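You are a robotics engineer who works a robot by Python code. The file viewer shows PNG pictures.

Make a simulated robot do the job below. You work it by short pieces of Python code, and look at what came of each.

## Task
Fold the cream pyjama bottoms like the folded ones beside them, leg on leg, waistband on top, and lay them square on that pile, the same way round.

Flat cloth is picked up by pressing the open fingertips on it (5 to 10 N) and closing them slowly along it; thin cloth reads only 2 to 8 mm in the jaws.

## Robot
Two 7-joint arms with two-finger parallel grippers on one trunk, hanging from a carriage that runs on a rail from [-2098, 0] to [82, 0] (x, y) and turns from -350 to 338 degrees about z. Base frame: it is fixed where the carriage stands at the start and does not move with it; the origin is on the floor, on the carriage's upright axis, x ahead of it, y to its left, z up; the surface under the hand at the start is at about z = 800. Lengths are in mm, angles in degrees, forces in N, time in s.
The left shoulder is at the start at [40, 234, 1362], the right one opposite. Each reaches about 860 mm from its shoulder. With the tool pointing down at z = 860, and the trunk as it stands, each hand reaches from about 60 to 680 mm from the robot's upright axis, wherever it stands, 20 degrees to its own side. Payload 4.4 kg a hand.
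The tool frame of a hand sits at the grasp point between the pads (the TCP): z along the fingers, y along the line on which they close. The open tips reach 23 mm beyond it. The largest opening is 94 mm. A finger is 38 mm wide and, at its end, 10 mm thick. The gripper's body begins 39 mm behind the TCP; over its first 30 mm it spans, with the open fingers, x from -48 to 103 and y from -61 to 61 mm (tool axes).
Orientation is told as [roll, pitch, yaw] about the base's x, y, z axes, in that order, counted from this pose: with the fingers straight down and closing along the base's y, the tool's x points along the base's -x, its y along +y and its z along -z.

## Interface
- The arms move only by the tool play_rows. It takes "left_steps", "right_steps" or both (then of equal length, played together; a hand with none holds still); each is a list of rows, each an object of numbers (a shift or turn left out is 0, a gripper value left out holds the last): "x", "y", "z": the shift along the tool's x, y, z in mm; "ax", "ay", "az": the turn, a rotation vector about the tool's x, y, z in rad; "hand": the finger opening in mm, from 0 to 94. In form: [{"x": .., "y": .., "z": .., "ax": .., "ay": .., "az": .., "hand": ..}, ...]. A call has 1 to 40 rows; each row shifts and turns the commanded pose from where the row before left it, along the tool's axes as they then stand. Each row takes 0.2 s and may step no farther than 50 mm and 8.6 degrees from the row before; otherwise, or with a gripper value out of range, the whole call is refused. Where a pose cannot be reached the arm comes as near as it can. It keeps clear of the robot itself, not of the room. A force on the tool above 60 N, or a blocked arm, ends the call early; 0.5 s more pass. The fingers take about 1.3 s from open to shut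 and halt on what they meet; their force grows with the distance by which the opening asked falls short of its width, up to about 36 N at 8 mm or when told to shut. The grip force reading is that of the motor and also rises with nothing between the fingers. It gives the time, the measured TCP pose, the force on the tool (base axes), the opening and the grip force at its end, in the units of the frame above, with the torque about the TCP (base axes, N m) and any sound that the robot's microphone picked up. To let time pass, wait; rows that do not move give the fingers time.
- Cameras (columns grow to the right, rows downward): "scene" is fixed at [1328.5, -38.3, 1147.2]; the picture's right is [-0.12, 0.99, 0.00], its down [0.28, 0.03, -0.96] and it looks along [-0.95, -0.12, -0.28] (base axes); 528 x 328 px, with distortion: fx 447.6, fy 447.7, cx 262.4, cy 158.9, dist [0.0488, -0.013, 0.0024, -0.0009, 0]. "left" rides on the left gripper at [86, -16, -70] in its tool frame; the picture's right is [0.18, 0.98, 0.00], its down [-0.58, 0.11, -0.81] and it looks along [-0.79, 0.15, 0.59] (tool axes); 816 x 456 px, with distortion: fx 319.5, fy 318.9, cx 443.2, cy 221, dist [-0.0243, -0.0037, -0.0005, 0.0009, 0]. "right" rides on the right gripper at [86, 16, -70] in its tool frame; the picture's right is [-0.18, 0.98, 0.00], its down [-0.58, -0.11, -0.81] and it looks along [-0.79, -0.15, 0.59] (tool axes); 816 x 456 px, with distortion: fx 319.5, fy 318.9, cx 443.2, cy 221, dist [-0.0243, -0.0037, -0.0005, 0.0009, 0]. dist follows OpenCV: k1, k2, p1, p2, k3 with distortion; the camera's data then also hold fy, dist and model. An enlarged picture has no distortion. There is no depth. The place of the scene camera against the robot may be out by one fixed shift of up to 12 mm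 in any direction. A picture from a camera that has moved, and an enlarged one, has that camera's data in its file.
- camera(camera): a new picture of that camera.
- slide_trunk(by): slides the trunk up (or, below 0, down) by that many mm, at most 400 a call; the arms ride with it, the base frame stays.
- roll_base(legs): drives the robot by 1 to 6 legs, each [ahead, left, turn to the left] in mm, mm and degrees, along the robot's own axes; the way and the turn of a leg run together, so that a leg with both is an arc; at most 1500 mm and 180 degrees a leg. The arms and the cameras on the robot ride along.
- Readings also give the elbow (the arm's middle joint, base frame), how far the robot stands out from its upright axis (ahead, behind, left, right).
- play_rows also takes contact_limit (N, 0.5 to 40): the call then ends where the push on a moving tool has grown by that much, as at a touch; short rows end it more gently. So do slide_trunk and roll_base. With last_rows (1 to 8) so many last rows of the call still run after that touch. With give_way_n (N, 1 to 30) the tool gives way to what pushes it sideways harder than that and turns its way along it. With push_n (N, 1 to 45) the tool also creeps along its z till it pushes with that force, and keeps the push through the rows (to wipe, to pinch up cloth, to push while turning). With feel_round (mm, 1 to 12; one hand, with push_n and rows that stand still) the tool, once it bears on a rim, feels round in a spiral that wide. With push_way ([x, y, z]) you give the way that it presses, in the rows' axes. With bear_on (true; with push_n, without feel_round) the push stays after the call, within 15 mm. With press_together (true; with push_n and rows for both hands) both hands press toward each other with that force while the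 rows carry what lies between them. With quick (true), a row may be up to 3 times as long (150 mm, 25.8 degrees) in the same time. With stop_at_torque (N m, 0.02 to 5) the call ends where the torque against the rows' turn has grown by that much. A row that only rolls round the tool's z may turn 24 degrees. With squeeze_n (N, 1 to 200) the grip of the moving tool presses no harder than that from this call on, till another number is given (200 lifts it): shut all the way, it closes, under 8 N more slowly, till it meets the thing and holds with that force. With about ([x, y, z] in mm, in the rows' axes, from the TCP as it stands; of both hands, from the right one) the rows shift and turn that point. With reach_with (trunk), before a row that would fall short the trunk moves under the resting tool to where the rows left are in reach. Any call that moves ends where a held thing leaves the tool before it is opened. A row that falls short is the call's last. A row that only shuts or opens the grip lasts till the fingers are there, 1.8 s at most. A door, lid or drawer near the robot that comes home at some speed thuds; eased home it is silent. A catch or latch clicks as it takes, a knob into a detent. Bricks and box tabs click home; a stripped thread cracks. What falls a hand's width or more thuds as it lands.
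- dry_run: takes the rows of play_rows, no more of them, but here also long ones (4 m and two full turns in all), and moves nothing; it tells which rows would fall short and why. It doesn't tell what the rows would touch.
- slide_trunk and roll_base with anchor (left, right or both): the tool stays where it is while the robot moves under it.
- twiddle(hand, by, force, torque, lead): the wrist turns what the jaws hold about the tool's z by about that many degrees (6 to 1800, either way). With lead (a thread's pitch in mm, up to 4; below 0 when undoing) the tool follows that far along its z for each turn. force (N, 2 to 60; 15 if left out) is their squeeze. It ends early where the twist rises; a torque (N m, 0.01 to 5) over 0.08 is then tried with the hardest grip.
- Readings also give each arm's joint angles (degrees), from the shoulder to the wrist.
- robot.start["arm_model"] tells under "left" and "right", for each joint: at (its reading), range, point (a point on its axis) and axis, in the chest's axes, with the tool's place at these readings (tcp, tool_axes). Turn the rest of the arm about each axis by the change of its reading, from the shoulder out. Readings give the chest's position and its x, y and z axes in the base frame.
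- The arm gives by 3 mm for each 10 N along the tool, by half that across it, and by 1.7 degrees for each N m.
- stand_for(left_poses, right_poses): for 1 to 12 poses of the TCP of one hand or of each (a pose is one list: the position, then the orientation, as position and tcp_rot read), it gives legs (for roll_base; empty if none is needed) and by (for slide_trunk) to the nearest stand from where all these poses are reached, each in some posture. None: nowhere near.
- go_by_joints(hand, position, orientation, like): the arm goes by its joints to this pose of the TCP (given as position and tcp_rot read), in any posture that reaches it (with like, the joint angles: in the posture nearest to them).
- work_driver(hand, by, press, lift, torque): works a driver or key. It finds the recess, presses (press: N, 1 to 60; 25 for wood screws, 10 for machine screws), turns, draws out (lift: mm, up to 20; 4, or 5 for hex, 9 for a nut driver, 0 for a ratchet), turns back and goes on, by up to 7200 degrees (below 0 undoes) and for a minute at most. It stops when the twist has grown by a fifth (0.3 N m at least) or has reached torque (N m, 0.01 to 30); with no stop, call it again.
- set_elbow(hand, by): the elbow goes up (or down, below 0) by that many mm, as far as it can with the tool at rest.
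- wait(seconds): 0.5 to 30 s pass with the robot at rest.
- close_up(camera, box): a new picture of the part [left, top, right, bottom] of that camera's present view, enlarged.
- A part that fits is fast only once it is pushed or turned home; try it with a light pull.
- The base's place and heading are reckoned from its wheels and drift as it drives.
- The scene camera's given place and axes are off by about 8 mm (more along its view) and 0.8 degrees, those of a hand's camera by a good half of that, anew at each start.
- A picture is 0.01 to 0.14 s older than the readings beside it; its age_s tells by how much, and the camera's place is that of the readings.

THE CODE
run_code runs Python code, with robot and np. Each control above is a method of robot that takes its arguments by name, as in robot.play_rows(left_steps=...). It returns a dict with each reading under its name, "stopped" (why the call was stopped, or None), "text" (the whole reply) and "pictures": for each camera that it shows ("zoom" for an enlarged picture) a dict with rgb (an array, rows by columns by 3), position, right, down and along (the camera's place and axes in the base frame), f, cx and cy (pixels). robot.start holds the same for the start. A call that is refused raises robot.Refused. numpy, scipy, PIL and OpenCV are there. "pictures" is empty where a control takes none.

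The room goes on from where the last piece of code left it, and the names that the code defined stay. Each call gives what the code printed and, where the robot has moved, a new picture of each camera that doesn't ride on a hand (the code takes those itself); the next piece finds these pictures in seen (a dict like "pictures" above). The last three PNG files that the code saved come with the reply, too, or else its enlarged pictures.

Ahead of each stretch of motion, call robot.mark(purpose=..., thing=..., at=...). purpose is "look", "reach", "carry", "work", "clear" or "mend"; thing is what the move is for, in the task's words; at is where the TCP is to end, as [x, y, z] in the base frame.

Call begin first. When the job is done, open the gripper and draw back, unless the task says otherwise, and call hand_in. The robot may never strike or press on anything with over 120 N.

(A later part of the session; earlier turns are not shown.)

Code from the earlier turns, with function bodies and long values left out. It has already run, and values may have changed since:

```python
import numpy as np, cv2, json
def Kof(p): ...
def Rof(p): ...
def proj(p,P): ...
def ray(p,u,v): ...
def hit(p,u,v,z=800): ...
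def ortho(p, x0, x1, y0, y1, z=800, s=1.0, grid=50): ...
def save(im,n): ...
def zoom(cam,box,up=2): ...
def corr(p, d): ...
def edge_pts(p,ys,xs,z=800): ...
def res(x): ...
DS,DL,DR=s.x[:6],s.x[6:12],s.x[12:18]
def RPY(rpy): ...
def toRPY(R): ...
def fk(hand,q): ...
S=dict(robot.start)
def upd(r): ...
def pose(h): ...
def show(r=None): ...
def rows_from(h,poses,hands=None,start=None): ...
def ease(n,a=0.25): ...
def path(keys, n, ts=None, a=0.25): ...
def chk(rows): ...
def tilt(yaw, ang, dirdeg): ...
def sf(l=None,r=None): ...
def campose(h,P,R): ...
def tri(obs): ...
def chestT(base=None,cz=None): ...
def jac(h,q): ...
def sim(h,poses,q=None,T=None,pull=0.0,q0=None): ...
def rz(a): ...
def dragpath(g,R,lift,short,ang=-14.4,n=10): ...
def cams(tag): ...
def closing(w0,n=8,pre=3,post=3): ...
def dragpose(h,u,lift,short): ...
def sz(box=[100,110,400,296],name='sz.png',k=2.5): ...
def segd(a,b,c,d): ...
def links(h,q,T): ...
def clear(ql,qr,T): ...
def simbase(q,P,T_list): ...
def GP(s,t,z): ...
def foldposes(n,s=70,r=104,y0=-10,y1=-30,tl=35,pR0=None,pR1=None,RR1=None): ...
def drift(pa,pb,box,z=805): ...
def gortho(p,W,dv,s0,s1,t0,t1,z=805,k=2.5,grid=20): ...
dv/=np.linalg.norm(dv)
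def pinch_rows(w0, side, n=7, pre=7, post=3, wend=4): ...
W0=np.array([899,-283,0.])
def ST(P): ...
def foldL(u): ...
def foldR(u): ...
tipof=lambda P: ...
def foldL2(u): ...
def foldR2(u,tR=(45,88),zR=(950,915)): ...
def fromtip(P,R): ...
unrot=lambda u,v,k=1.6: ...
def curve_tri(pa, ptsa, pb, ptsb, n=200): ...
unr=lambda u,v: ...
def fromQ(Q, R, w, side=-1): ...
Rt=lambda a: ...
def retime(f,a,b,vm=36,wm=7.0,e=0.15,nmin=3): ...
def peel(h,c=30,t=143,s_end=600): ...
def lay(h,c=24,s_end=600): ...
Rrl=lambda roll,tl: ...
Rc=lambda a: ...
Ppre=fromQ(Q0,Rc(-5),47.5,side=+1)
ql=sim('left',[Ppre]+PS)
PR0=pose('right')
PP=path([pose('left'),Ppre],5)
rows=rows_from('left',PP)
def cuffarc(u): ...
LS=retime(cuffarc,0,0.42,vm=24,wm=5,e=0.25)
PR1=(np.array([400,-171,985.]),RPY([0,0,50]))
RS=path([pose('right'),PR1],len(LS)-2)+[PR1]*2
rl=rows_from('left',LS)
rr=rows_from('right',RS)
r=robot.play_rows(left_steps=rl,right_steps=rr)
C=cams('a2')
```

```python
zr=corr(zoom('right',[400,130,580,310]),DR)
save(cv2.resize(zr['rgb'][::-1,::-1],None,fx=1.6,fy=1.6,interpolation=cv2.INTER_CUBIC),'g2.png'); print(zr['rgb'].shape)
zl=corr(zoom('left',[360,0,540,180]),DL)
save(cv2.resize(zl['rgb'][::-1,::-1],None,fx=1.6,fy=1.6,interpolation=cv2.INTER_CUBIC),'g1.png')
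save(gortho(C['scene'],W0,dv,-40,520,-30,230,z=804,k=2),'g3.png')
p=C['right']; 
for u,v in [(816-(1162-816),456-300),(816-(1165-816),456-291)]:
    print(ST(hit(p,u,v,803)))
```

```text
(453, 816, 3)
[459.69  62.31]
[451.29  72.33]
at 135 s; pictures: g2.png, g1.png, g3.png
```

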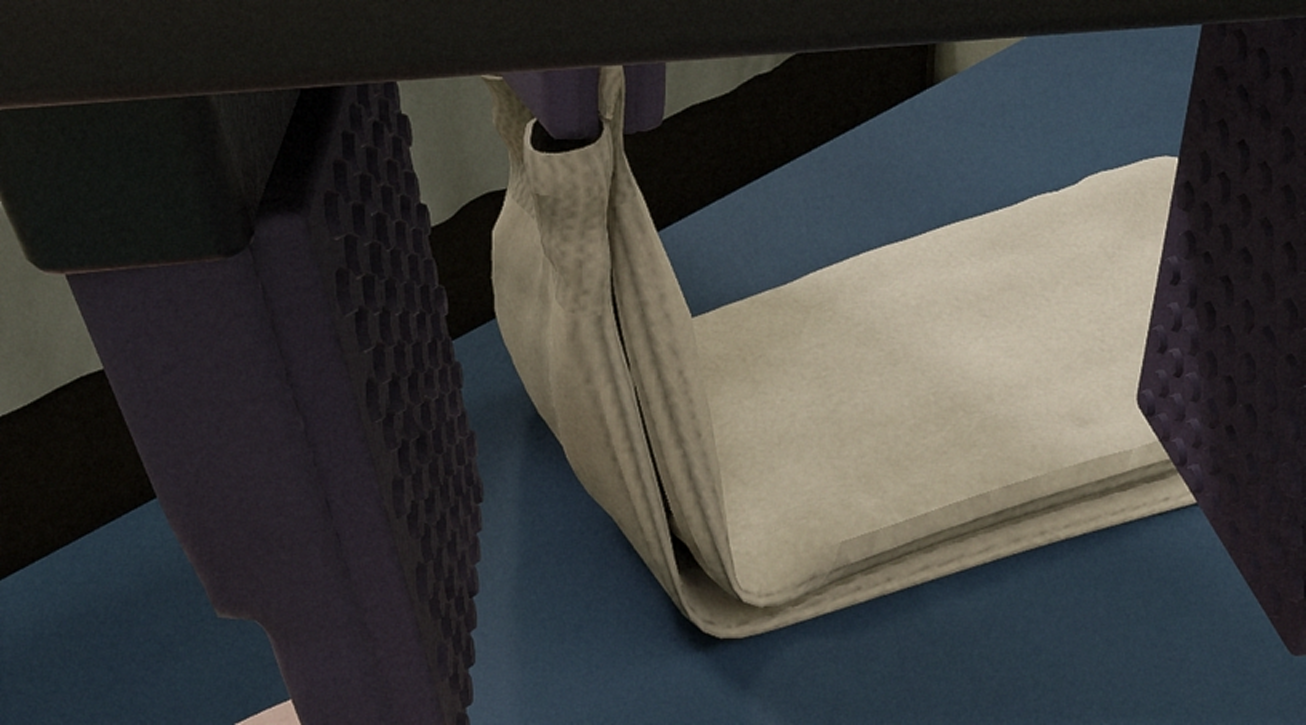

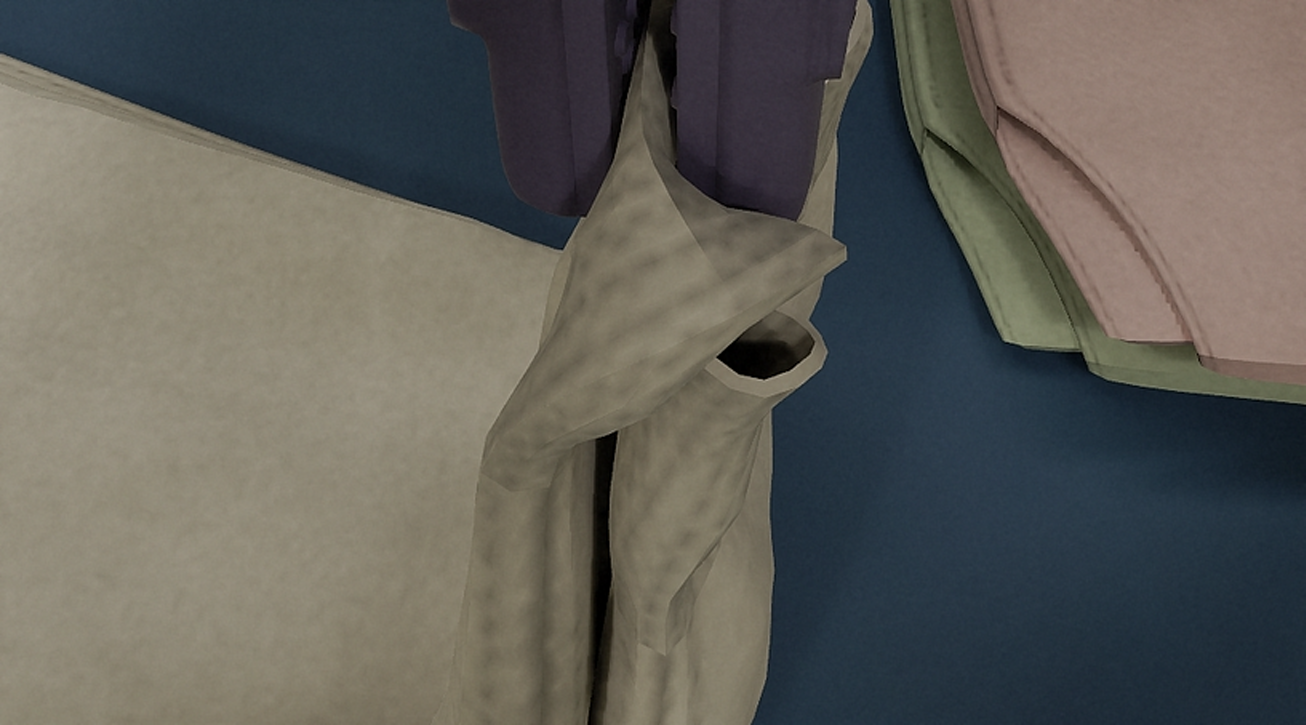

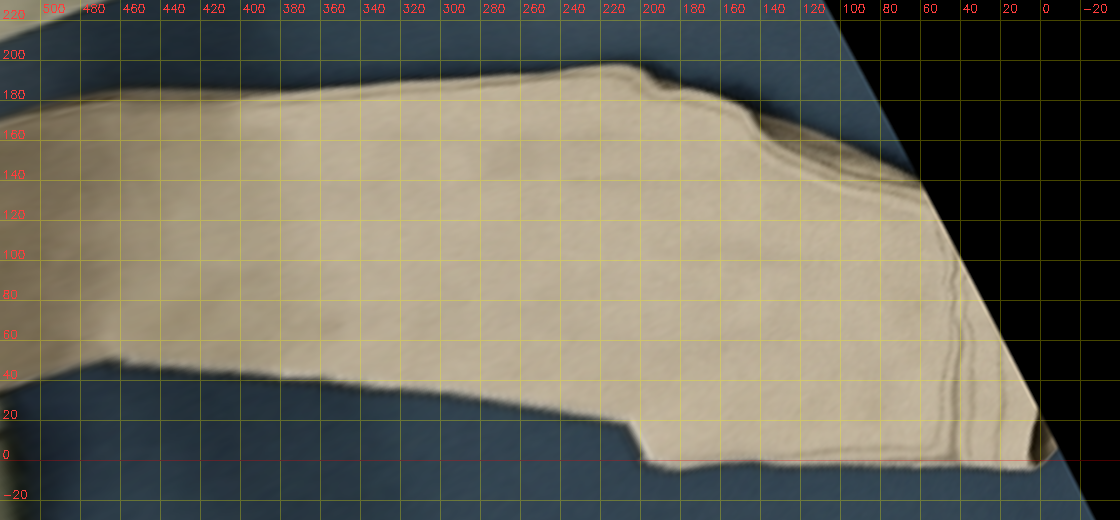

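```python
keys=[pose('left')]+[fromtip(GP(s,t,z),Rc(a)) for s,t,z,a in [(428,115,931,9),(378,114,921,13),(335,114,893,17),(306,113,857,19),(292,113,822,20)]]
LS=path(keys,13,a=0.25)
o=sim('left',LS); print([ (np.round(x[0][[1,3]]).tolist(),round(x[2],1)) for x in o][-3:])
rl=rows_from('left',LS); print(chk(rl))
d=robot.dry_run(left_steps=rl); print(d['text'][:400])
```

```text
[([6.0, 53.0], np.float64(0.0)), ([4.0, 49.0], np.float64(0.0)), ([3.0, 47.0], np.float64(0.0))]
(np.float64(22.2), np.float64(1.7))
every row is in reach
at 135 s; pictures: scene
```

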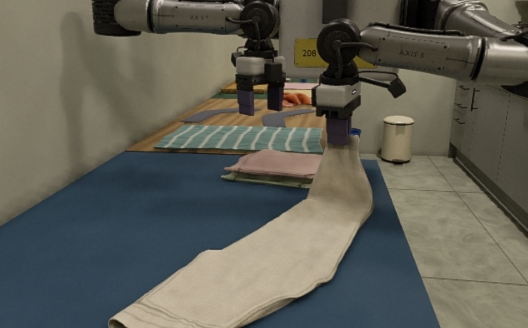

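```python
r=robot.play_rows(left_steps=rl); show(r)
print(ST(tipof(pose('left'))),tipof(pose('left')))
C=cams('a3'); z=sz([220,130,420,260],'sz.png',1.6)
zr=corr(zoom('right',[250,130,520,280]),DR)
save(cv2.resize(zr['rgb'][::-1,::-1],None,fx=1.6,fy=1.6,interpolation=cv2.INTER_CUBIC),'g2.png')
```

```text
stopped: None
left [672.7, -75.8, 842.2] [-20.0, -0.3, -111.0] F [0.0, 0.6, 2.0] w 3.9 gf 36.0 
    q [72.0, 3.4, -82.9, 46.9, 83.9, -98.7, -56.7] elbow [513.0, 148.0, 1048.0]
right [400.2, -171.4, 984.7] [-0.2, -0.1, 50.3] F [0.7, -0.8, 0.8] w 69.7 gf 0.1 
    q [91.2, 37.1, -94.1, 134.5, 88.1, -87.0, 36.5] elbow [350.0, -494.0, 1165.0]
t 138.2 base [78.3, -1.2, -10.3] chest [79.3, -0.1, 1160.4] out [720.0, 90.0, 300.0, 500.0]
[292.98 113.3 ] [665.32 -73.09 820.59]
at 138 s; pictures: scene, a3_h.png, sz.png, g2.png
```

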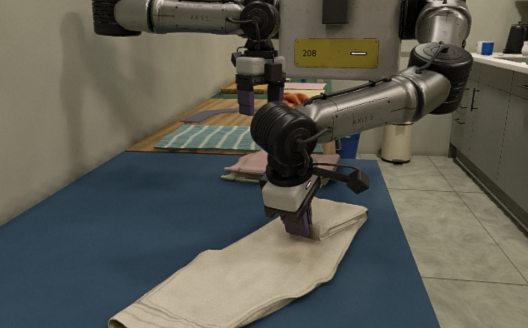

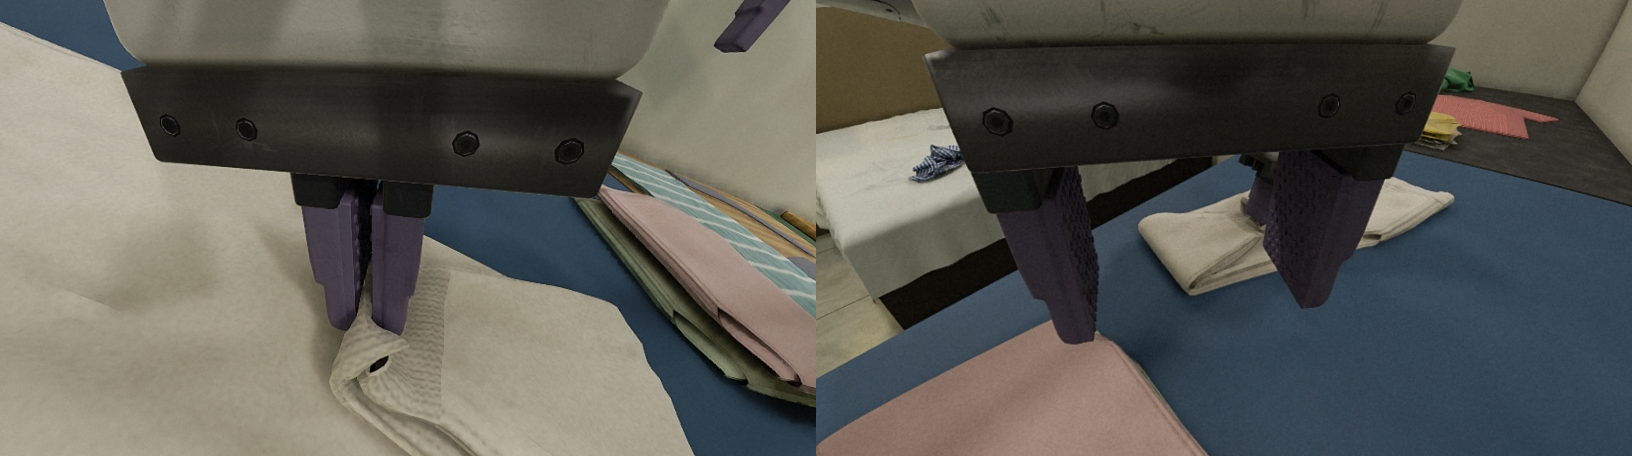

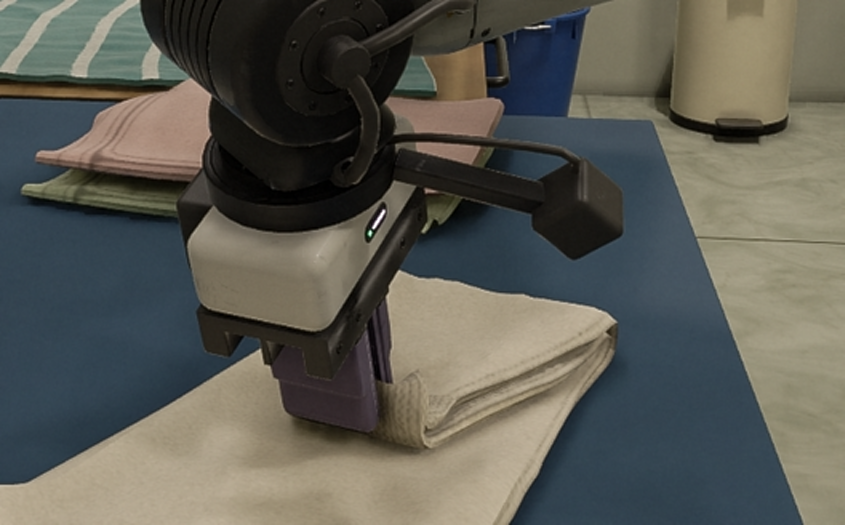

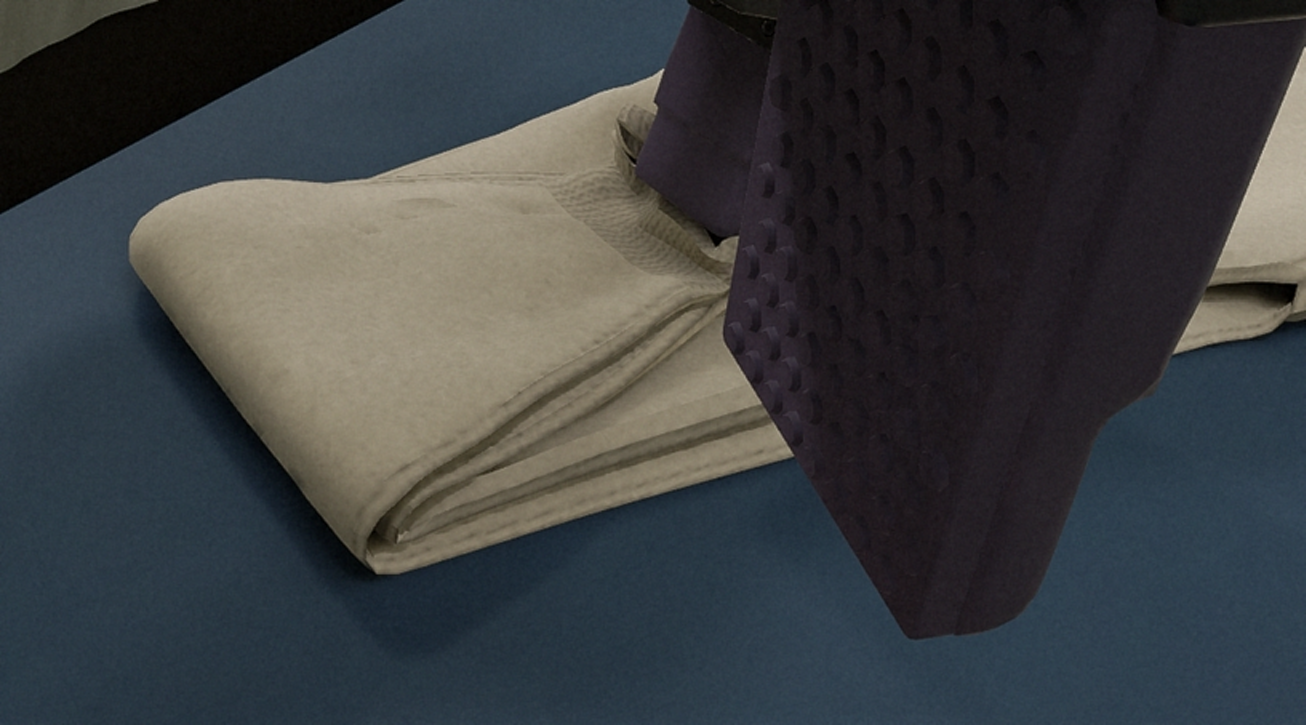

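```python
H,Wd=zr['rgb'].shape[:2]
f=lambda u,v:(Wd-u/1.6,H-v/1.6)
for u,v,zz in [(385,573,801),(365,548,812),(130,245,812),(150,290,803),(560,195,815),(650,272,815)]:
    print(np.round(ST(hit(zr,*f(u,v),zz))))
g=lambda u,v:(u/1.6,v/1.6)
print(z['rgb'].shape)
print(tri([(zr,f(131,243)),(z,g(617,328))]), ST(tri([(zr,f(131,243)),(z,g(617,328))])[0]))
a=gortho(C['scene'],W0,dv,-40,480,-30,230,z=804,k=2); b=gortho(C['right'],W0,dv,-40,480,-30,230,z=804,k=2)
save(np.vstack([a,b]),'g3.png')
```

```text
[429.  55.]
[434.  54.]
[434. 187.]
[433. 177.]
[317. 147.]
[318. 103.]
(328, 528, 3)
(array([558.46,  44.  , 814.76]), [0.3, 0.3]) [434.44 184.83]
at 138 s; pictures: g3.png
```

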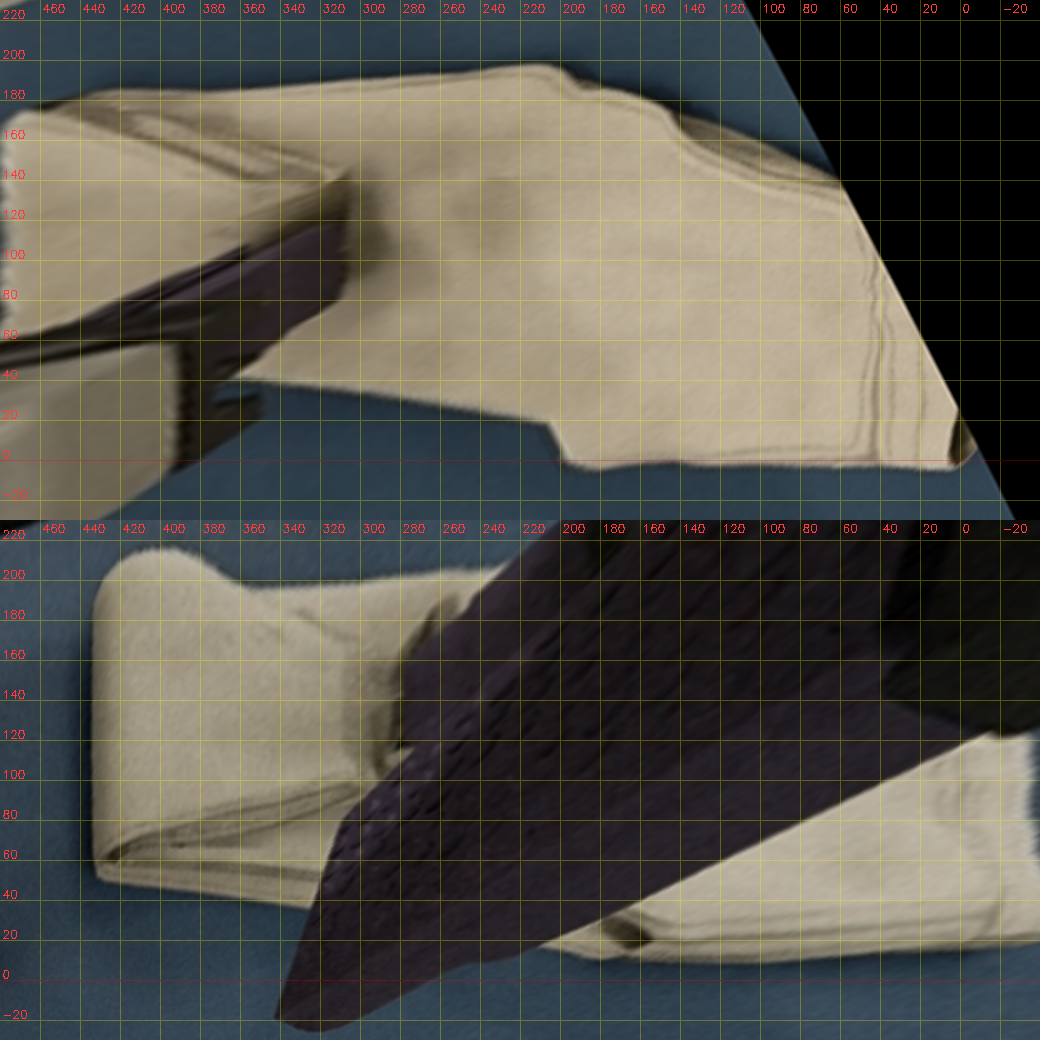

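```python
P=pose('left'); Qs=tipof(P)-3.9/2*P[1][:,1]; print(ST(Qs),Qs[2])
seq=[(294,821,18,8),(293,821,14,16),(291,820.5,10,24),(288,820,6,32),(283,819.5,3,38),(275,819,2,42),(266,819,2,42),(257,819,2,42),(250,822,3,42),(246,832,5,42),(246,848,8,42),(248,862,10,42),(250,868,10,42)]
LS=[fromQ(GP(s,113,zz),Rc(a),w,side=-1) for s,zz,a,w in seq]; hands=[w for *_,w in seq]
rl=rows_from('left',LS,hands); print(chk(rl))
o=sim('left',LS); print([ (np.round(x[0][[1,3]]).tolist(),round(x[2],1)) for x in o])
d=robot.dry_run(left_steps=rl); print(d['text'][:400])
if 'every row' in d['text']:
    robot.mark(purpose='clear',thing='cuffs of the cream pyjama bottoms',at=[float(x) for x in LS[-1][0]])
    r=robot.play_rows(left_steps=rl); show(r)
    C=cams('a4'); z=sz([220,130,420,260],'sz.png',2)
    zr=corr(zoom('right',[250,130,520,280]),DR)
    save(cv2.resize(zr['rgb'][::-1,::-1],None,fx=1.6,fy=1.6,interpolation=cv2.INTER_CUBIC),'g2.png')
```

```text
[294.81 113.31] 821.2542961238713
(np.float64(14.8), np.float64(4.0))
[([4.0, 49.0], np.float64(0.0)), ([6.0, 52.0], np.float64(0.0)), ([7.0, 55.0], np.float64(0.0)), ([8.0, 58.0], np.float64(0.0)), ([8.0, 58.0], np.float64(0.0)), ([7.0, 56.0], np.float64(0.0)), ([6.0, 52.0], np.float64(0.0)), ([4.0, 48.0], np.float64(0.0)), ([1.0, 43.0], np.float64(0.0)), ([-1.0, 38.0], np.float64(0.0)), ([-3.0, 33.0], np.float64(0.0)), ([-4.0, 31.0], np.float64(0.0)), ([-3.0, 34.0], np.float64(0.0))]
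every row is in reach
stopped: None
left [729.1, -98.1, 887.1] [-10.4, 0.3, -111.1] F [0.4, 0.8, -0.2] w 42.1 gf 0.2 
    q [77.7, -3.6, -81.7, 32.0, 79.9, -93.9, -65.1] elbow [510.0, 102.0, 1086.0]
right [400.4, -171.6, 984.7] [-0.2, -0.1, 50.3] F [0.3, -1.8, 0.5] w 69.7 gf 0.1 
    q [91.2, 37.1, -94.1, 134.5, 88.0, -87.0, 36.5] elbow [350.0, -494.0, 1165.0]
t 141.1 base [78.3, -1.2, -10.3] chest [79.4, -0.2, 1160.8] out [740.0, 90.0, 300.0, 500.0]
at 141 s; pictures: scene, a4_h.png, sz.png, g2.png
```

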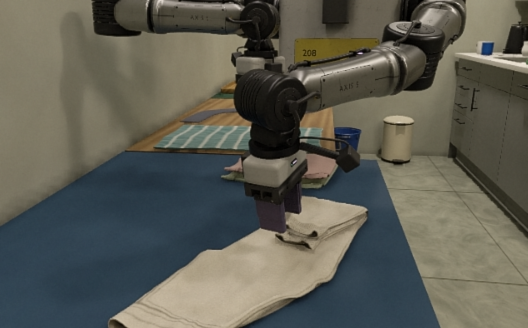

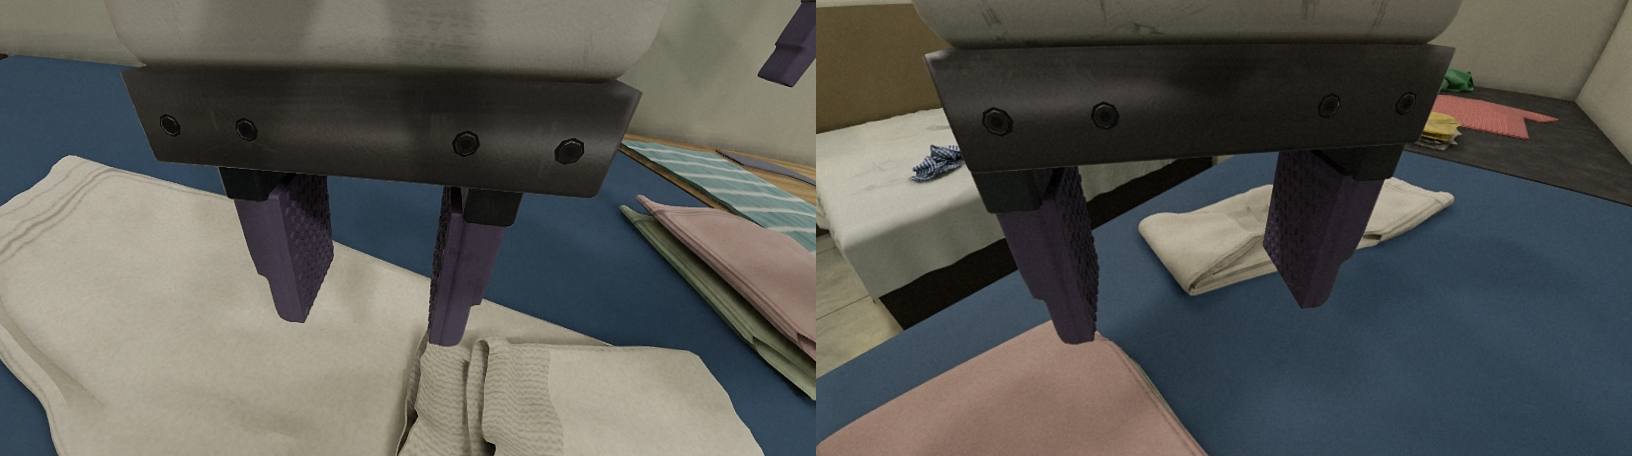

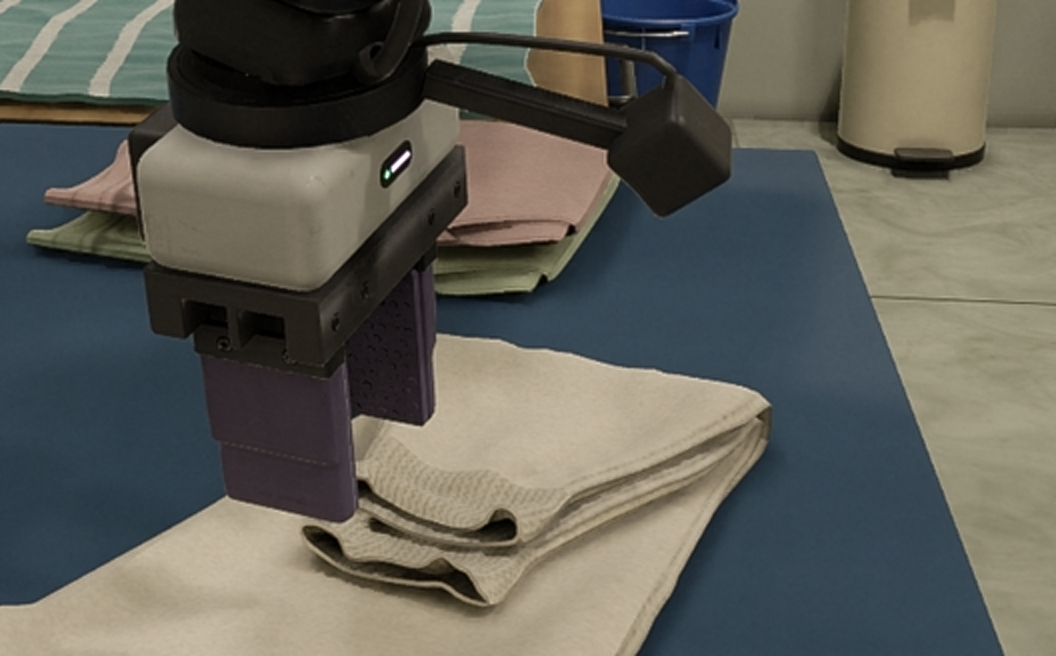

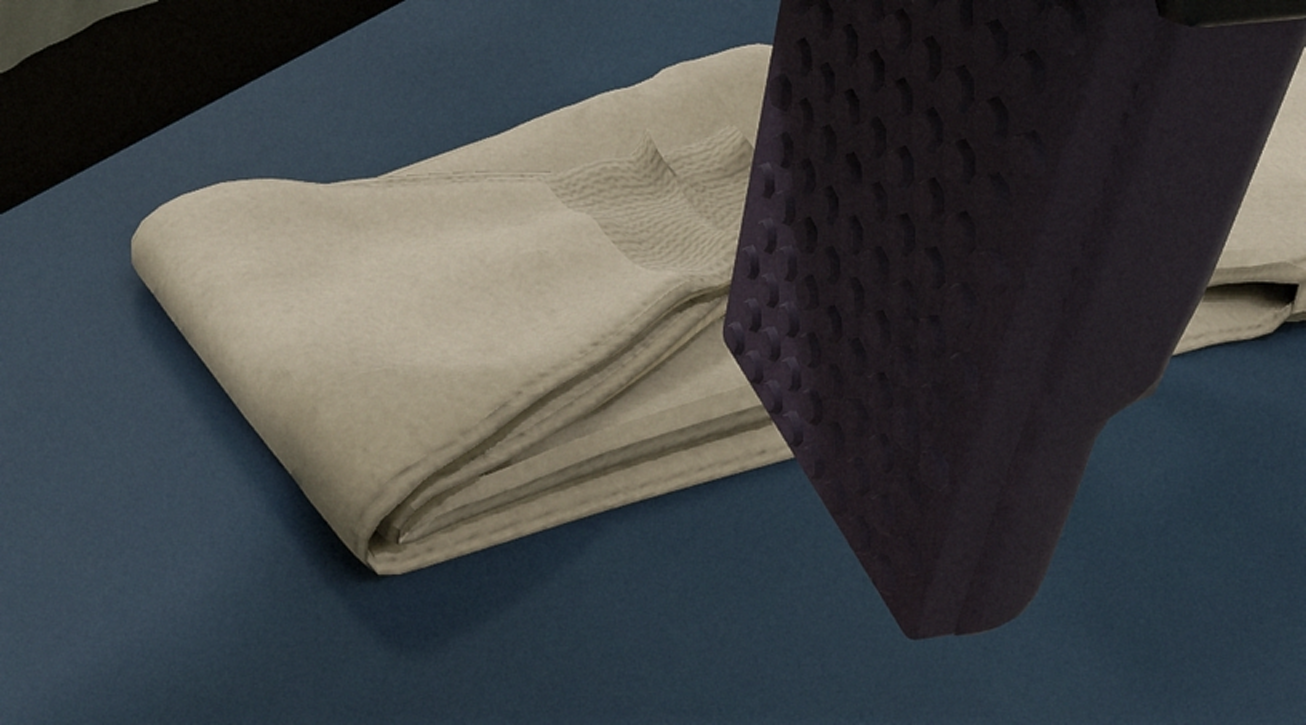

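```python
a=gortho(C['left'],W0,dv,-60,460,-30,230,z=807,k=2.6)
save(a,'g3.png')
zl=corr(zoom('left',[620,60,816,330]),DL)
save(cv2.resize(zl['rgb'][::-1,::-1],None,fx=1.6,fy=1.6,interpolation=cv2.INTER_CUBIC),'g1.png'); print(zl['rgb'].shape)
z2=sz([90,225,350,328],'sz.png',2.5)
```

```text
(453, 816, 3)
at 141 s; pictures: g3.png, g1.png, sz.png
```

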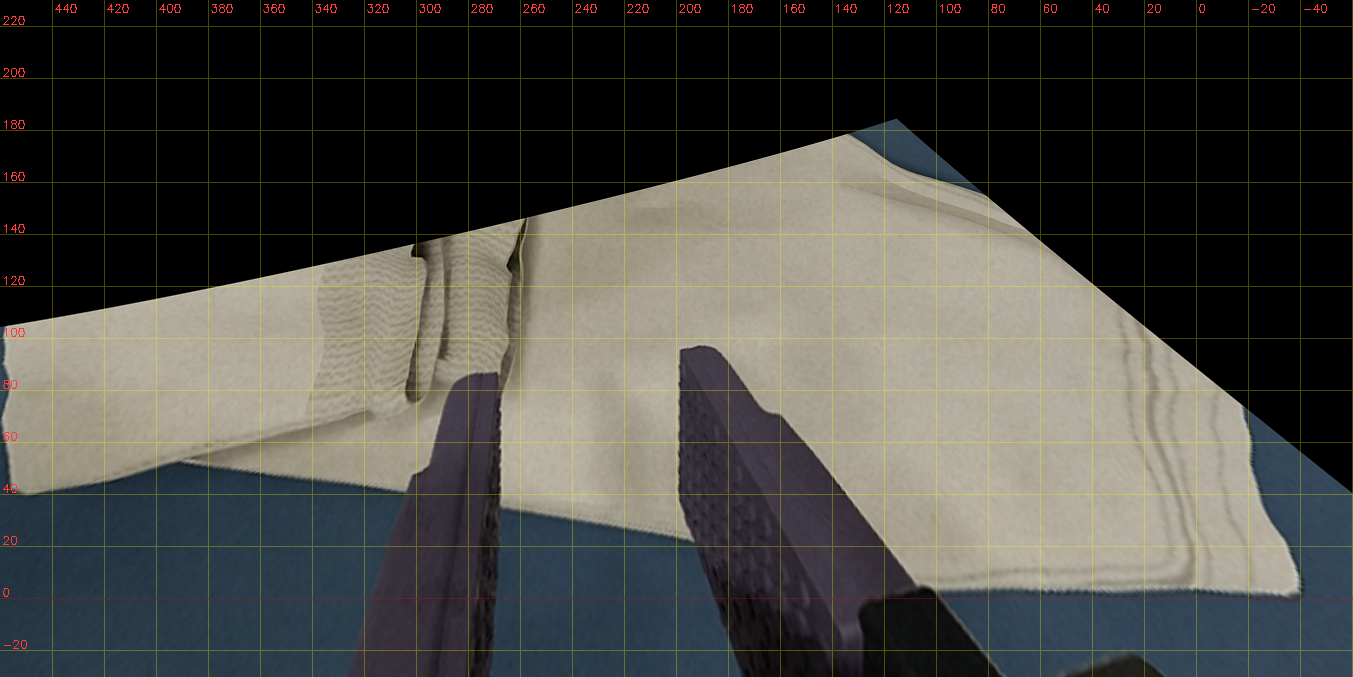

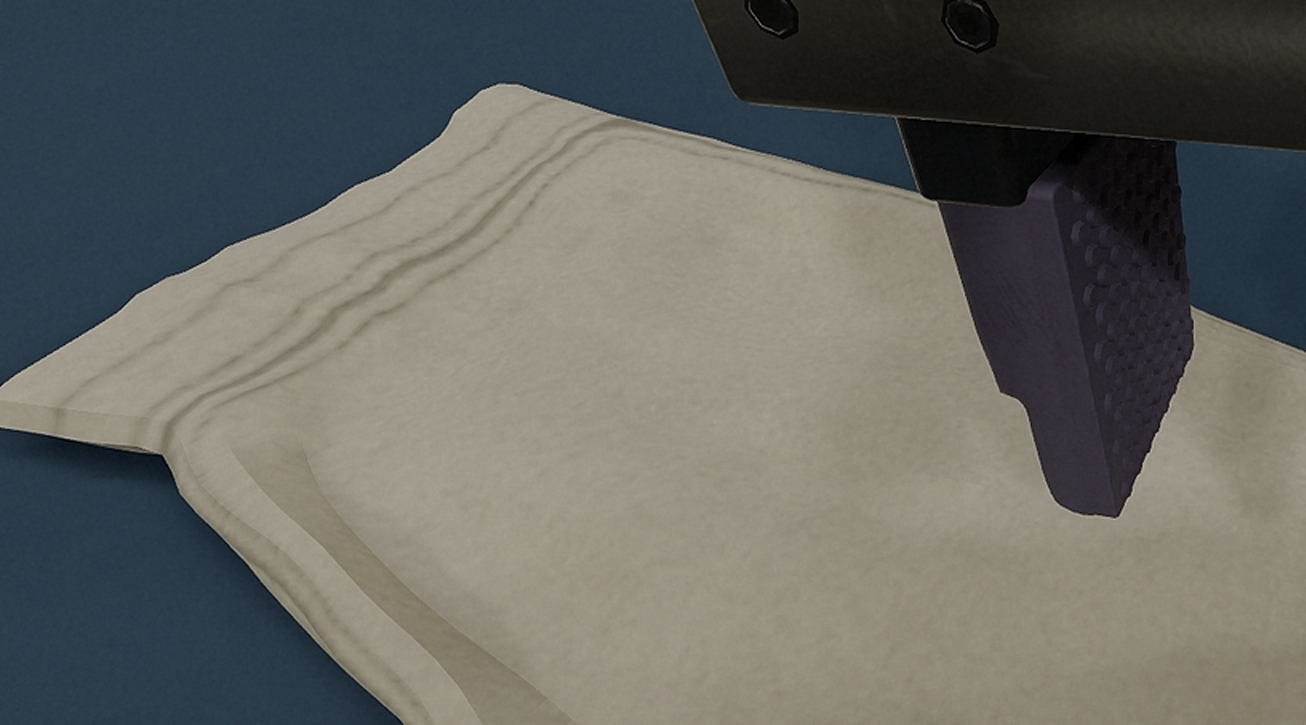

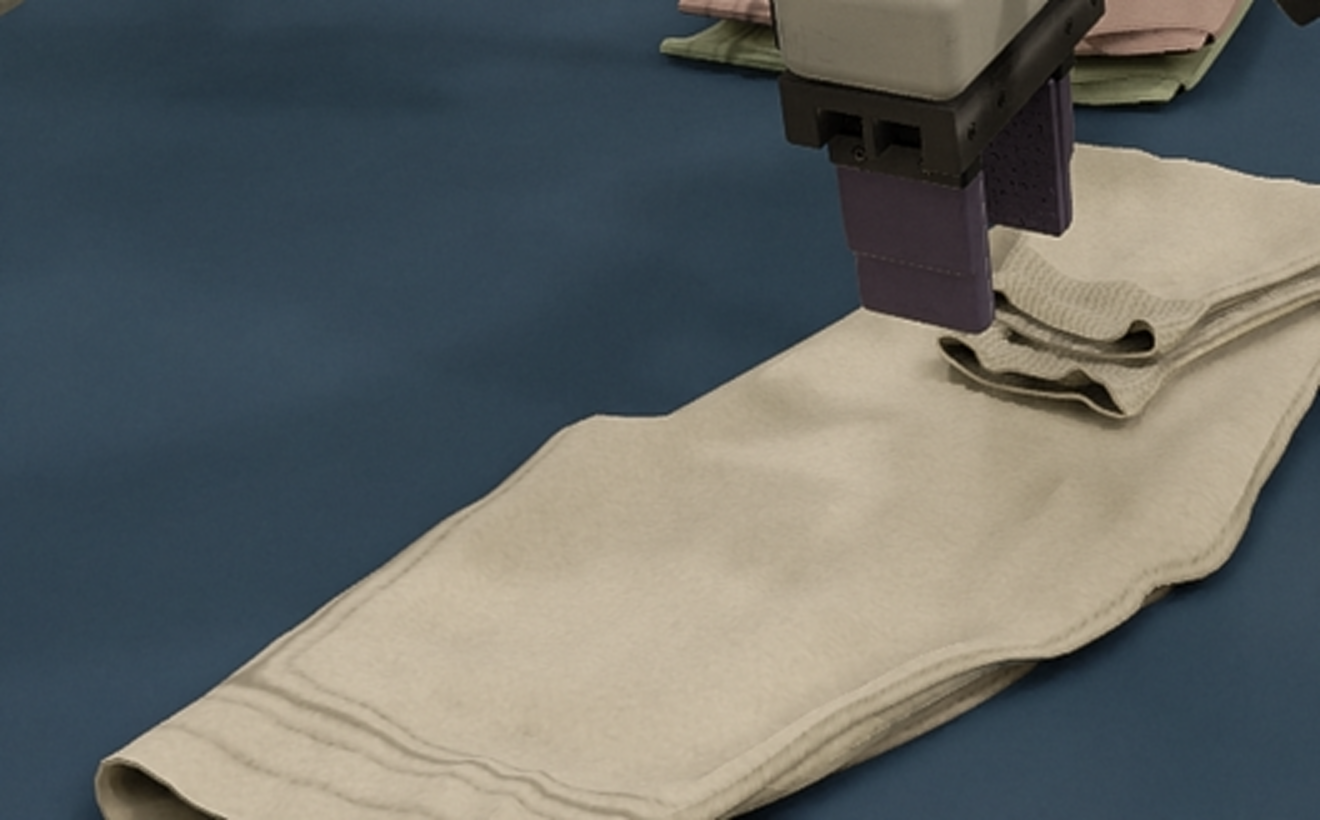

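```python
Rw=lambda a: tilt(-111,a,159)   # a>0: tips lean towards +s (inner side), outer (+y) finger low
PLn=pose('left'); PRn=pose('right')
Pw=fromQ(GP(20,75,805),Rw(5),46,side=-1); print(Pw[0])
for hd,cz in [(-65,1161),(-70,1161),(-75,1161),(-80,1161),(-90,1161),(-65,1110),(-70,1110)]:
    q={'left':np.array(S['left_joint angles']),'right':np.array(S['right_joint angles'])}
    for h_ in np.linspace(-10,hd,14)[1:]:
        T=chestT((79,h_),cz)
        o={h:sim(h,[P],q=q[h],T=T)[-1] for h,P in (('left',PLn),('right',PRn))}; q={h:o[h][0] for h in o}
    a=sim('left',path([PLn,Pw],8),q=q['left'],T=T)
    print(hd,cz,'R err',round(o['right'][2]),np.round(q['right']),'| L',np.round(a[-1][0]),round(a[-1][2],1),np.round(a[-1][1]))
```

```text
[ 930.19 -214.71  825.91]
-65 1161 R err 0 [ 90. -17. -92.  96.  90. -87.  -2.] | L [ 70.  45. -74.  12.  86. -80. -81.] 11.3 [ 643.  -81. 1069.]
-70 1161 R err 0 [ 90. -22. -92.  93.  90. -87.  -6.] | L [ 66.  53. -74.  16.  90. -80. -80.] 2.0 [ 656.  -81. 1069.]
-75 1161 R err 29 [ 90. -23. -92.  90.  90. -88.  -9.] | L [ 61.  64. -76.  28.  96. -79. -75.] 0.0 [ 673.  -59. 1076.]
-80 1161 R err 68 [ 89. -23. -92.  88.  89. -89. -12.] | L [ 57.  73. -80.  35. 105. -75. -73.] 0.0 [ 682.  -53. 1091.]
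-90 1161 R err 138 [ 88. -23. -91.  86.  88. -90. -17.] | L [  57.   87. -102.   41.  128.  -66.  -78.] 0.0 [ 686.  -76. 1129.]
-65 1110 R err 0 [ 96. -17. -88.  95.  95. -90.  -3.] | L [ 74.  47. -73.  14.  83. -86. -80.] 2.9 [ 651.  -77. 1043.]
-70 1110 R err 0 [ 96. -22. -88.  92.  95. -90.  -6.] | L [ 69.  59. -73.  29.  87. -85. -73.] 0.0 [ 672.  -46. 1042.]
at 141 s; pictures: none, as the robot has not moved
```

```python
def carry_poses(phi,cen,zl,zr_,dl=80,dr=78,tl=10,tr=10):
    # phi: direction (deg) from waistband end to fold-1 end; cen: xy of the mid point
    u=np.array([np.cos(np.radians(phi)),np.sin(np.radians(phi)),0]); c=np.array([cen[0],cen[1],0.])
    L=fromtip(c+u*dl+[0,0,zl],tilt(phi-90,tl,phi+180)); R=fromtip(c-u*dr+[0,0,zr_],tilt(phi+90,tr,phi))
    return L,R
c0=GP(337,102,0)[:2]; c1=np.array([312,-118.])
def carry_f(u,lift=110,tl=10,tr=10):
    zz=808+35*u+lift*np.sin(np.pi*u)**0.6 if 0<u<1 else 808+35*u
    return carry_poses(-21+101.5*u,c0+(c1-c0)*u,zz,zz,tl=tl,tr=tr)
def test(hd,cz,bx=79,tl=12,tr=12,verbose=False):
    q={'left':np.array(S['left_joint angles']),'right':np.array(S['right_joint angles'])}
    for h_,z_ in zip(np.linspace(-10,hd,8)[1:],np.linspace(1161,cz,8)[1:]):
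        T=chestT((bx,h_),z_)
        for h,P in (('left',PLn),('right',PRn)): q[h]=sim(h,[P],q=q[h],T=T)[-1][0]
    L0,R0=carry_f(0,tl=tl,tr=tr)
    a=sim('left',path([PLn,L0],5),q=q['left'],T=T); b=sim('right',path([PRn,R0],5),q=q['right'],T=T)
    U=np.linspace(0,1,13); A=sim('left',[carry_f(u,tl=tl,tr=tr)[0] for u in U],q=a[-1][0],T=T); B=sim('right',[carry_f(u,tl=tl,tr=tr)[1] for u in U],q=b[-1][0],T=T)
    cl=[clear(x[0],y[0],T) for x,y in zip(A,B)]
    print(hd,cz,bx,'errL',round(max(x[2] for x in A)),'errR',round(max(x[2] for x in B)),'clear',min(c[0] for c in cl),min(c[1] for c in cl),'elbR y',round(min(x[1][1] for x in B)),'q2R',round(min(x[0][1] for x in B)),'q4L',round(max(x[0][3] for x in A)),'q4R',round(min(x[0][3] for x in B)),round(max(x[0][3] for x in B)))
    if verbose:
        for x,y,c in zip(A,B,cl): print('  ',np.round(x[0]),np.round(x[1]),np.round(y[0]),np.round(y[1]),c)
for hd in (-25,-35,-45):
    for cz in (1161,1230,1280):
        test(hd,cz)
```

```text
-25 1161 79 errL 14 errR 0 clear 150 281 elbR y -536 q2R -8 q4L 144 q4R 84 140
-25 1230 79 errL 0 errR 0 clear 145 302 elbR y -514 q2R -9 q4L 140 q4R 77 135
-25 1280 79 errL 0 errR 0 clear 140 332 elbR y -495 q2R -11 q4L 135 q4R 70 131
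-35 1161 79 errL 53 errR 0 clear 168 307 elbR y -525 q2R -18 q4L 144 q4R 76 133
-35 1230 79 errL 15 errR 0 clear 166 302 elbR y -505 q2R -20 q4L 144 q4R 68 129
-35 1280 79 errL 0 errR 0 clear 164 332 elbR y -488 q2R -21 q4L 140 q4R 60 124
-45 1161 79 errL 100 errR 50 clear 156 316 elbR y -510 q2R -23 q4L 144 q4R 68 127
-45 1230 79 errL 55 errR 62 clear 163 323 elbR y -500 q2R -23 q4L 144 q4R 60 122
-45 1280 79 errL 10 errR 79 clear 168 332 elbR y -492 q2R -23 q4L 144 q4R 52 118
at 141 s; pictures: none, as the robot has not moved
```

```python
def clear2(ql,qr,T):
    A=links('left',ql,T); B=links('right',qr,T)
    return np.array([[round(segd(A[i],A[i+1],B[j],B[j+1])) for j in range(3)] for i in range(3)])
_c=clear
def test2(hd,cz,bx=79,tl=12,tr=12):
    q={'left':np.array(S['left_joint angles']),'right':np.array(S['right_joint angles'])}
    for h_,z_ in zip(np.linspace(-10,hd,8)[1:],np.linspace(1161,cz,8)[1:]):
        T=chestT((bx,h_),z_)
        for h,P in (('left',PLn),('right',PRn)): q[h]=sim(h,[P],q=q[h],T=T)[-1][0]
    L0,R0=carry_f(0,tl=tl,tr=tr)
    a=sim('left',path([PLn,L0],5),q=q['left'],T=T); b=sim('right',path([PRn,R0],5),q=q['right'],T=T)
    U=np.linspace(0,1,9); A=sim('left',[carry_f(u,tl=tl,tr=tr)[0] for u in U],q=a[-1][0],T=T); B=sim('right',[carry_f(u,tl=tl,tr=tr)[1] for u in U],q=b[-1][0],T=T)
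    for x,y in zip(A,B): print('  ',np.round(x[0]),np.round(x[1]),round(x[2]),np.round(y[0]),np.round(y[1]),clear2(x[0],y[0],T)[1:,1:].ravel())
    # end of the waist fold
    for tl_ in (10,20,30):
        E=fromtip(GP(440,75,835),Rw(-tl_)); e=sim('left',path([PLn,E],8),q=q['left'],T=T)[-1]; print(tl_,np.round(e[0]),round(e[2]),clear(e[0],q['right'],T))
test2(-33,1280)
```

```text
[ 59.  30. -81.  60.  78. -79. -49.] [ 573.  150. 1108.] 0 [  65.  -19. -113.   62.   61.  -65.   -7.] [ 324. -258. 1123.] [160 160 230 168]
   [ 60.  39. -79.  80.  80. -83. -26.] [ 584.  205. 1132.] 0 [  74.  -10. -112.   86.   62.  -68.   -9.] [ 327. -330. 1170.] [206 206 230 168]
   [ 59.  45. -77.  94.  80. -84.  -6.] [ 583.  241. 1140.] 0 [  79.   -3. -112.  100.   63.  -68.  -16.] [ 316. -376. 1199.] [232 228 230 168]
   [ 58.  49. -75. 106.  79. -83.  14.] [ 577.  270. 1144.] 0 [  83.    3. -113.  110.   63.  -65.  -24.] [ 302. -413. 1223.] [235 230 230 168]
   [ 55.  52. -75. 117.  76. -81.  34.] [ 570.  292. 1142.] 0 [  86.    8. -115.  117.   63.  -62.  -35.] [ 284. -442. 1241.] [235 230 230 168]
   [ 51.  53. -75. 126.  69. -80.  55.] [ 561.  304. 1132.] 0 [  88.   12. -119.  122.   63.  -58.  -47.] [ 267. -465. 1253.] [235 230 230 168]
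   [ 46.  52. -76. 134.  59. -80.  76.] [ 549.  305. 1110.] 0 [  89.   15. -123.  125.   62.  -53.  -60.] [ 253. -481. 1259.] [235 230 230 168]
   [ 39.  48. -79. 139.  46. -84.  96.] [ 528.  297. 1072.] 0 [  89.   17. -128.  126.   60.  -48.  -72.] [ 245. -489. 1256.] [235 230 230 168]
   [ 28.  42. -83. 136.  28. -85. 111.] [ 484.  288. 1017.] 0 [  85.   16. -135.  121.   55.  -43.  -85.] [ 244. -485. 1227.] [235 230 230 168]
10 [ 50.  46. -89. 117.  42. -78.  -1.] 0 (152, 375)
20 [ 48.  46. -91. 120.  28. -80.   5.] 0 (148, 375)
30 [ 45.  46. -93. 122.  14. -83.   9.] 0 (149, 375)
at 141 s; pictures: none, as the robot has not moved
```

```python
robot.mark(purpose='reach',thing='waistband of the cream pyjama bottoms',at=[float(x) for x in Pw[0]])
r=robot.roll_base(legs=[[0,0,-54]],anchor='both'); show(r); print(r['text'][:200])
```

```text
stopped: None
left [728.9, -97.7, 886.7] [-10.3, -0.1, -110.8] F [-0.6, -1.5, 1.3] w 42.1 gf 0.0 
    q [57.6, 88.3, -75.6, 101.3, 94.4, -78.2, -34.9] elbow [662.0, 189.0, 1146.0]
right [400.4, -171.9, 984.8] [-0.1, 0.1, 50.2] F [-1.6, 0.8, -2.1] w 69.7 gf 0.1 
    q [89.5, -16.9, -92.1, 95.8, 89.3, -88.2, -2.1] elbow [160.0, -393.0, 1158.0]
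t 149.2 base [75.2, 1.3, -64.5] chest [79.4, -0.3, 1161.8] out [460.0, 90.0, 670.0, 310.0]
time: 149.2
left_position: [728.9, -97.7, 886.7]
left_tcp_rot: [-10.3, -0.1, -110.8]
left_force: [-0.6, -1.5, 1.3]
left_moment: [0.09, -0.33, -0.01]
left_grip_width: 42.1
left_gripper_force: 0.0
left_
at 149 s; pictures: scene
```

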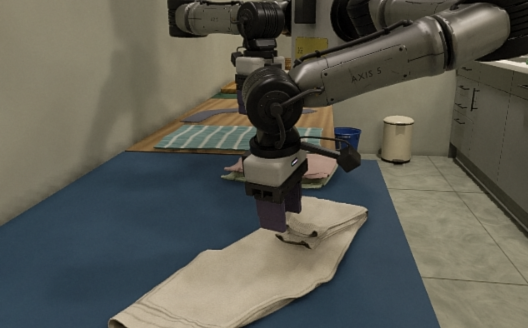

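```python
r=robot.roll_base(legs=[[0,0,-12]],anchor='left'); show(r)
Pw1=fromQ(GP(22,75,858),Rw(3),48,side=-1)
LS=path([pose('left'),Pw1],9)
o=sim('left',LS); print(np.round(o[-1][0]),o[-1][2])
rl=rows_from('left',LS,[48]*len(LS)); print(chk(rl))
d=robot.dry_run(left_steps=rl); print(d['text'][:300])
if 'every row' in d['text']:
    r=robot.play_rows(left_steps=rl); show(r)
    C=cams('a5'); save(gortho(C['left'],W0,dv,-80,140,-30,180,z=808,k=4),'g3.png')
```

```text
stopped: None
left [729.1, -95.7, 886.6] [-10.2, -0.2, -110.5] F [-0.7, -2.5, -0.1] w 42.1 gf 0.0 
    q [51.8, 106.7, -82.6, 106.5, 101.6, -64.8, -38.6] elbow [660.0, 159.0, 1213.0]
right [358.3, -234.0, 984.7] [-0.1, 0.1, 38.4] F [-1.1, 1.5, -2.0] w 69.7 gf 0.0 
    q [89.5, -16.9, -92.1, 95.8, 89.3, -88.2, -2.1] elbow [77.0, -401.0, 1158.0]
t 151.5 base [80.2, 0.8, -76.5] chest [79.5, -0.1, 1161.8] out [460.0, 90.0, 690.0, 310.0]
[ 62.  74. -72.  44.  93. -81. -67.] 0.005779086515469244
(np.float64(31.5), np.float64(1.0))
every row is in reach
stopped: None
left [928.7, -214.5, 880.0] [-3.0, -0.2, -110.9] F [-2.5, -1.4, 1.0] w 48.2 gf 0.0 
    q [60.4, 74.3, -70.1, 43.6, 92.5, -81.0, -66.8] elbow [687.1, -16.0, 1107.0]
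right [358.3, -234.1, 984.8] [-0.1, 0.1, 38.4] F [-0.8, 0.6, -1.4] w 69.7 gf 0.0 
    q [89.5, -16.9, -92.1, 95.8, 89.3, -88.2, -2.1] elbow [77.0, -401.0, 1158.0]
t 153.6 base [80.2, 0.9, -76.5] chest [79.4, -0.2, 1161.8] out [470.0, 90.0, 840.0, 310.0]
at 154 s; pictures: scene, a5_h.png, g3.png
```

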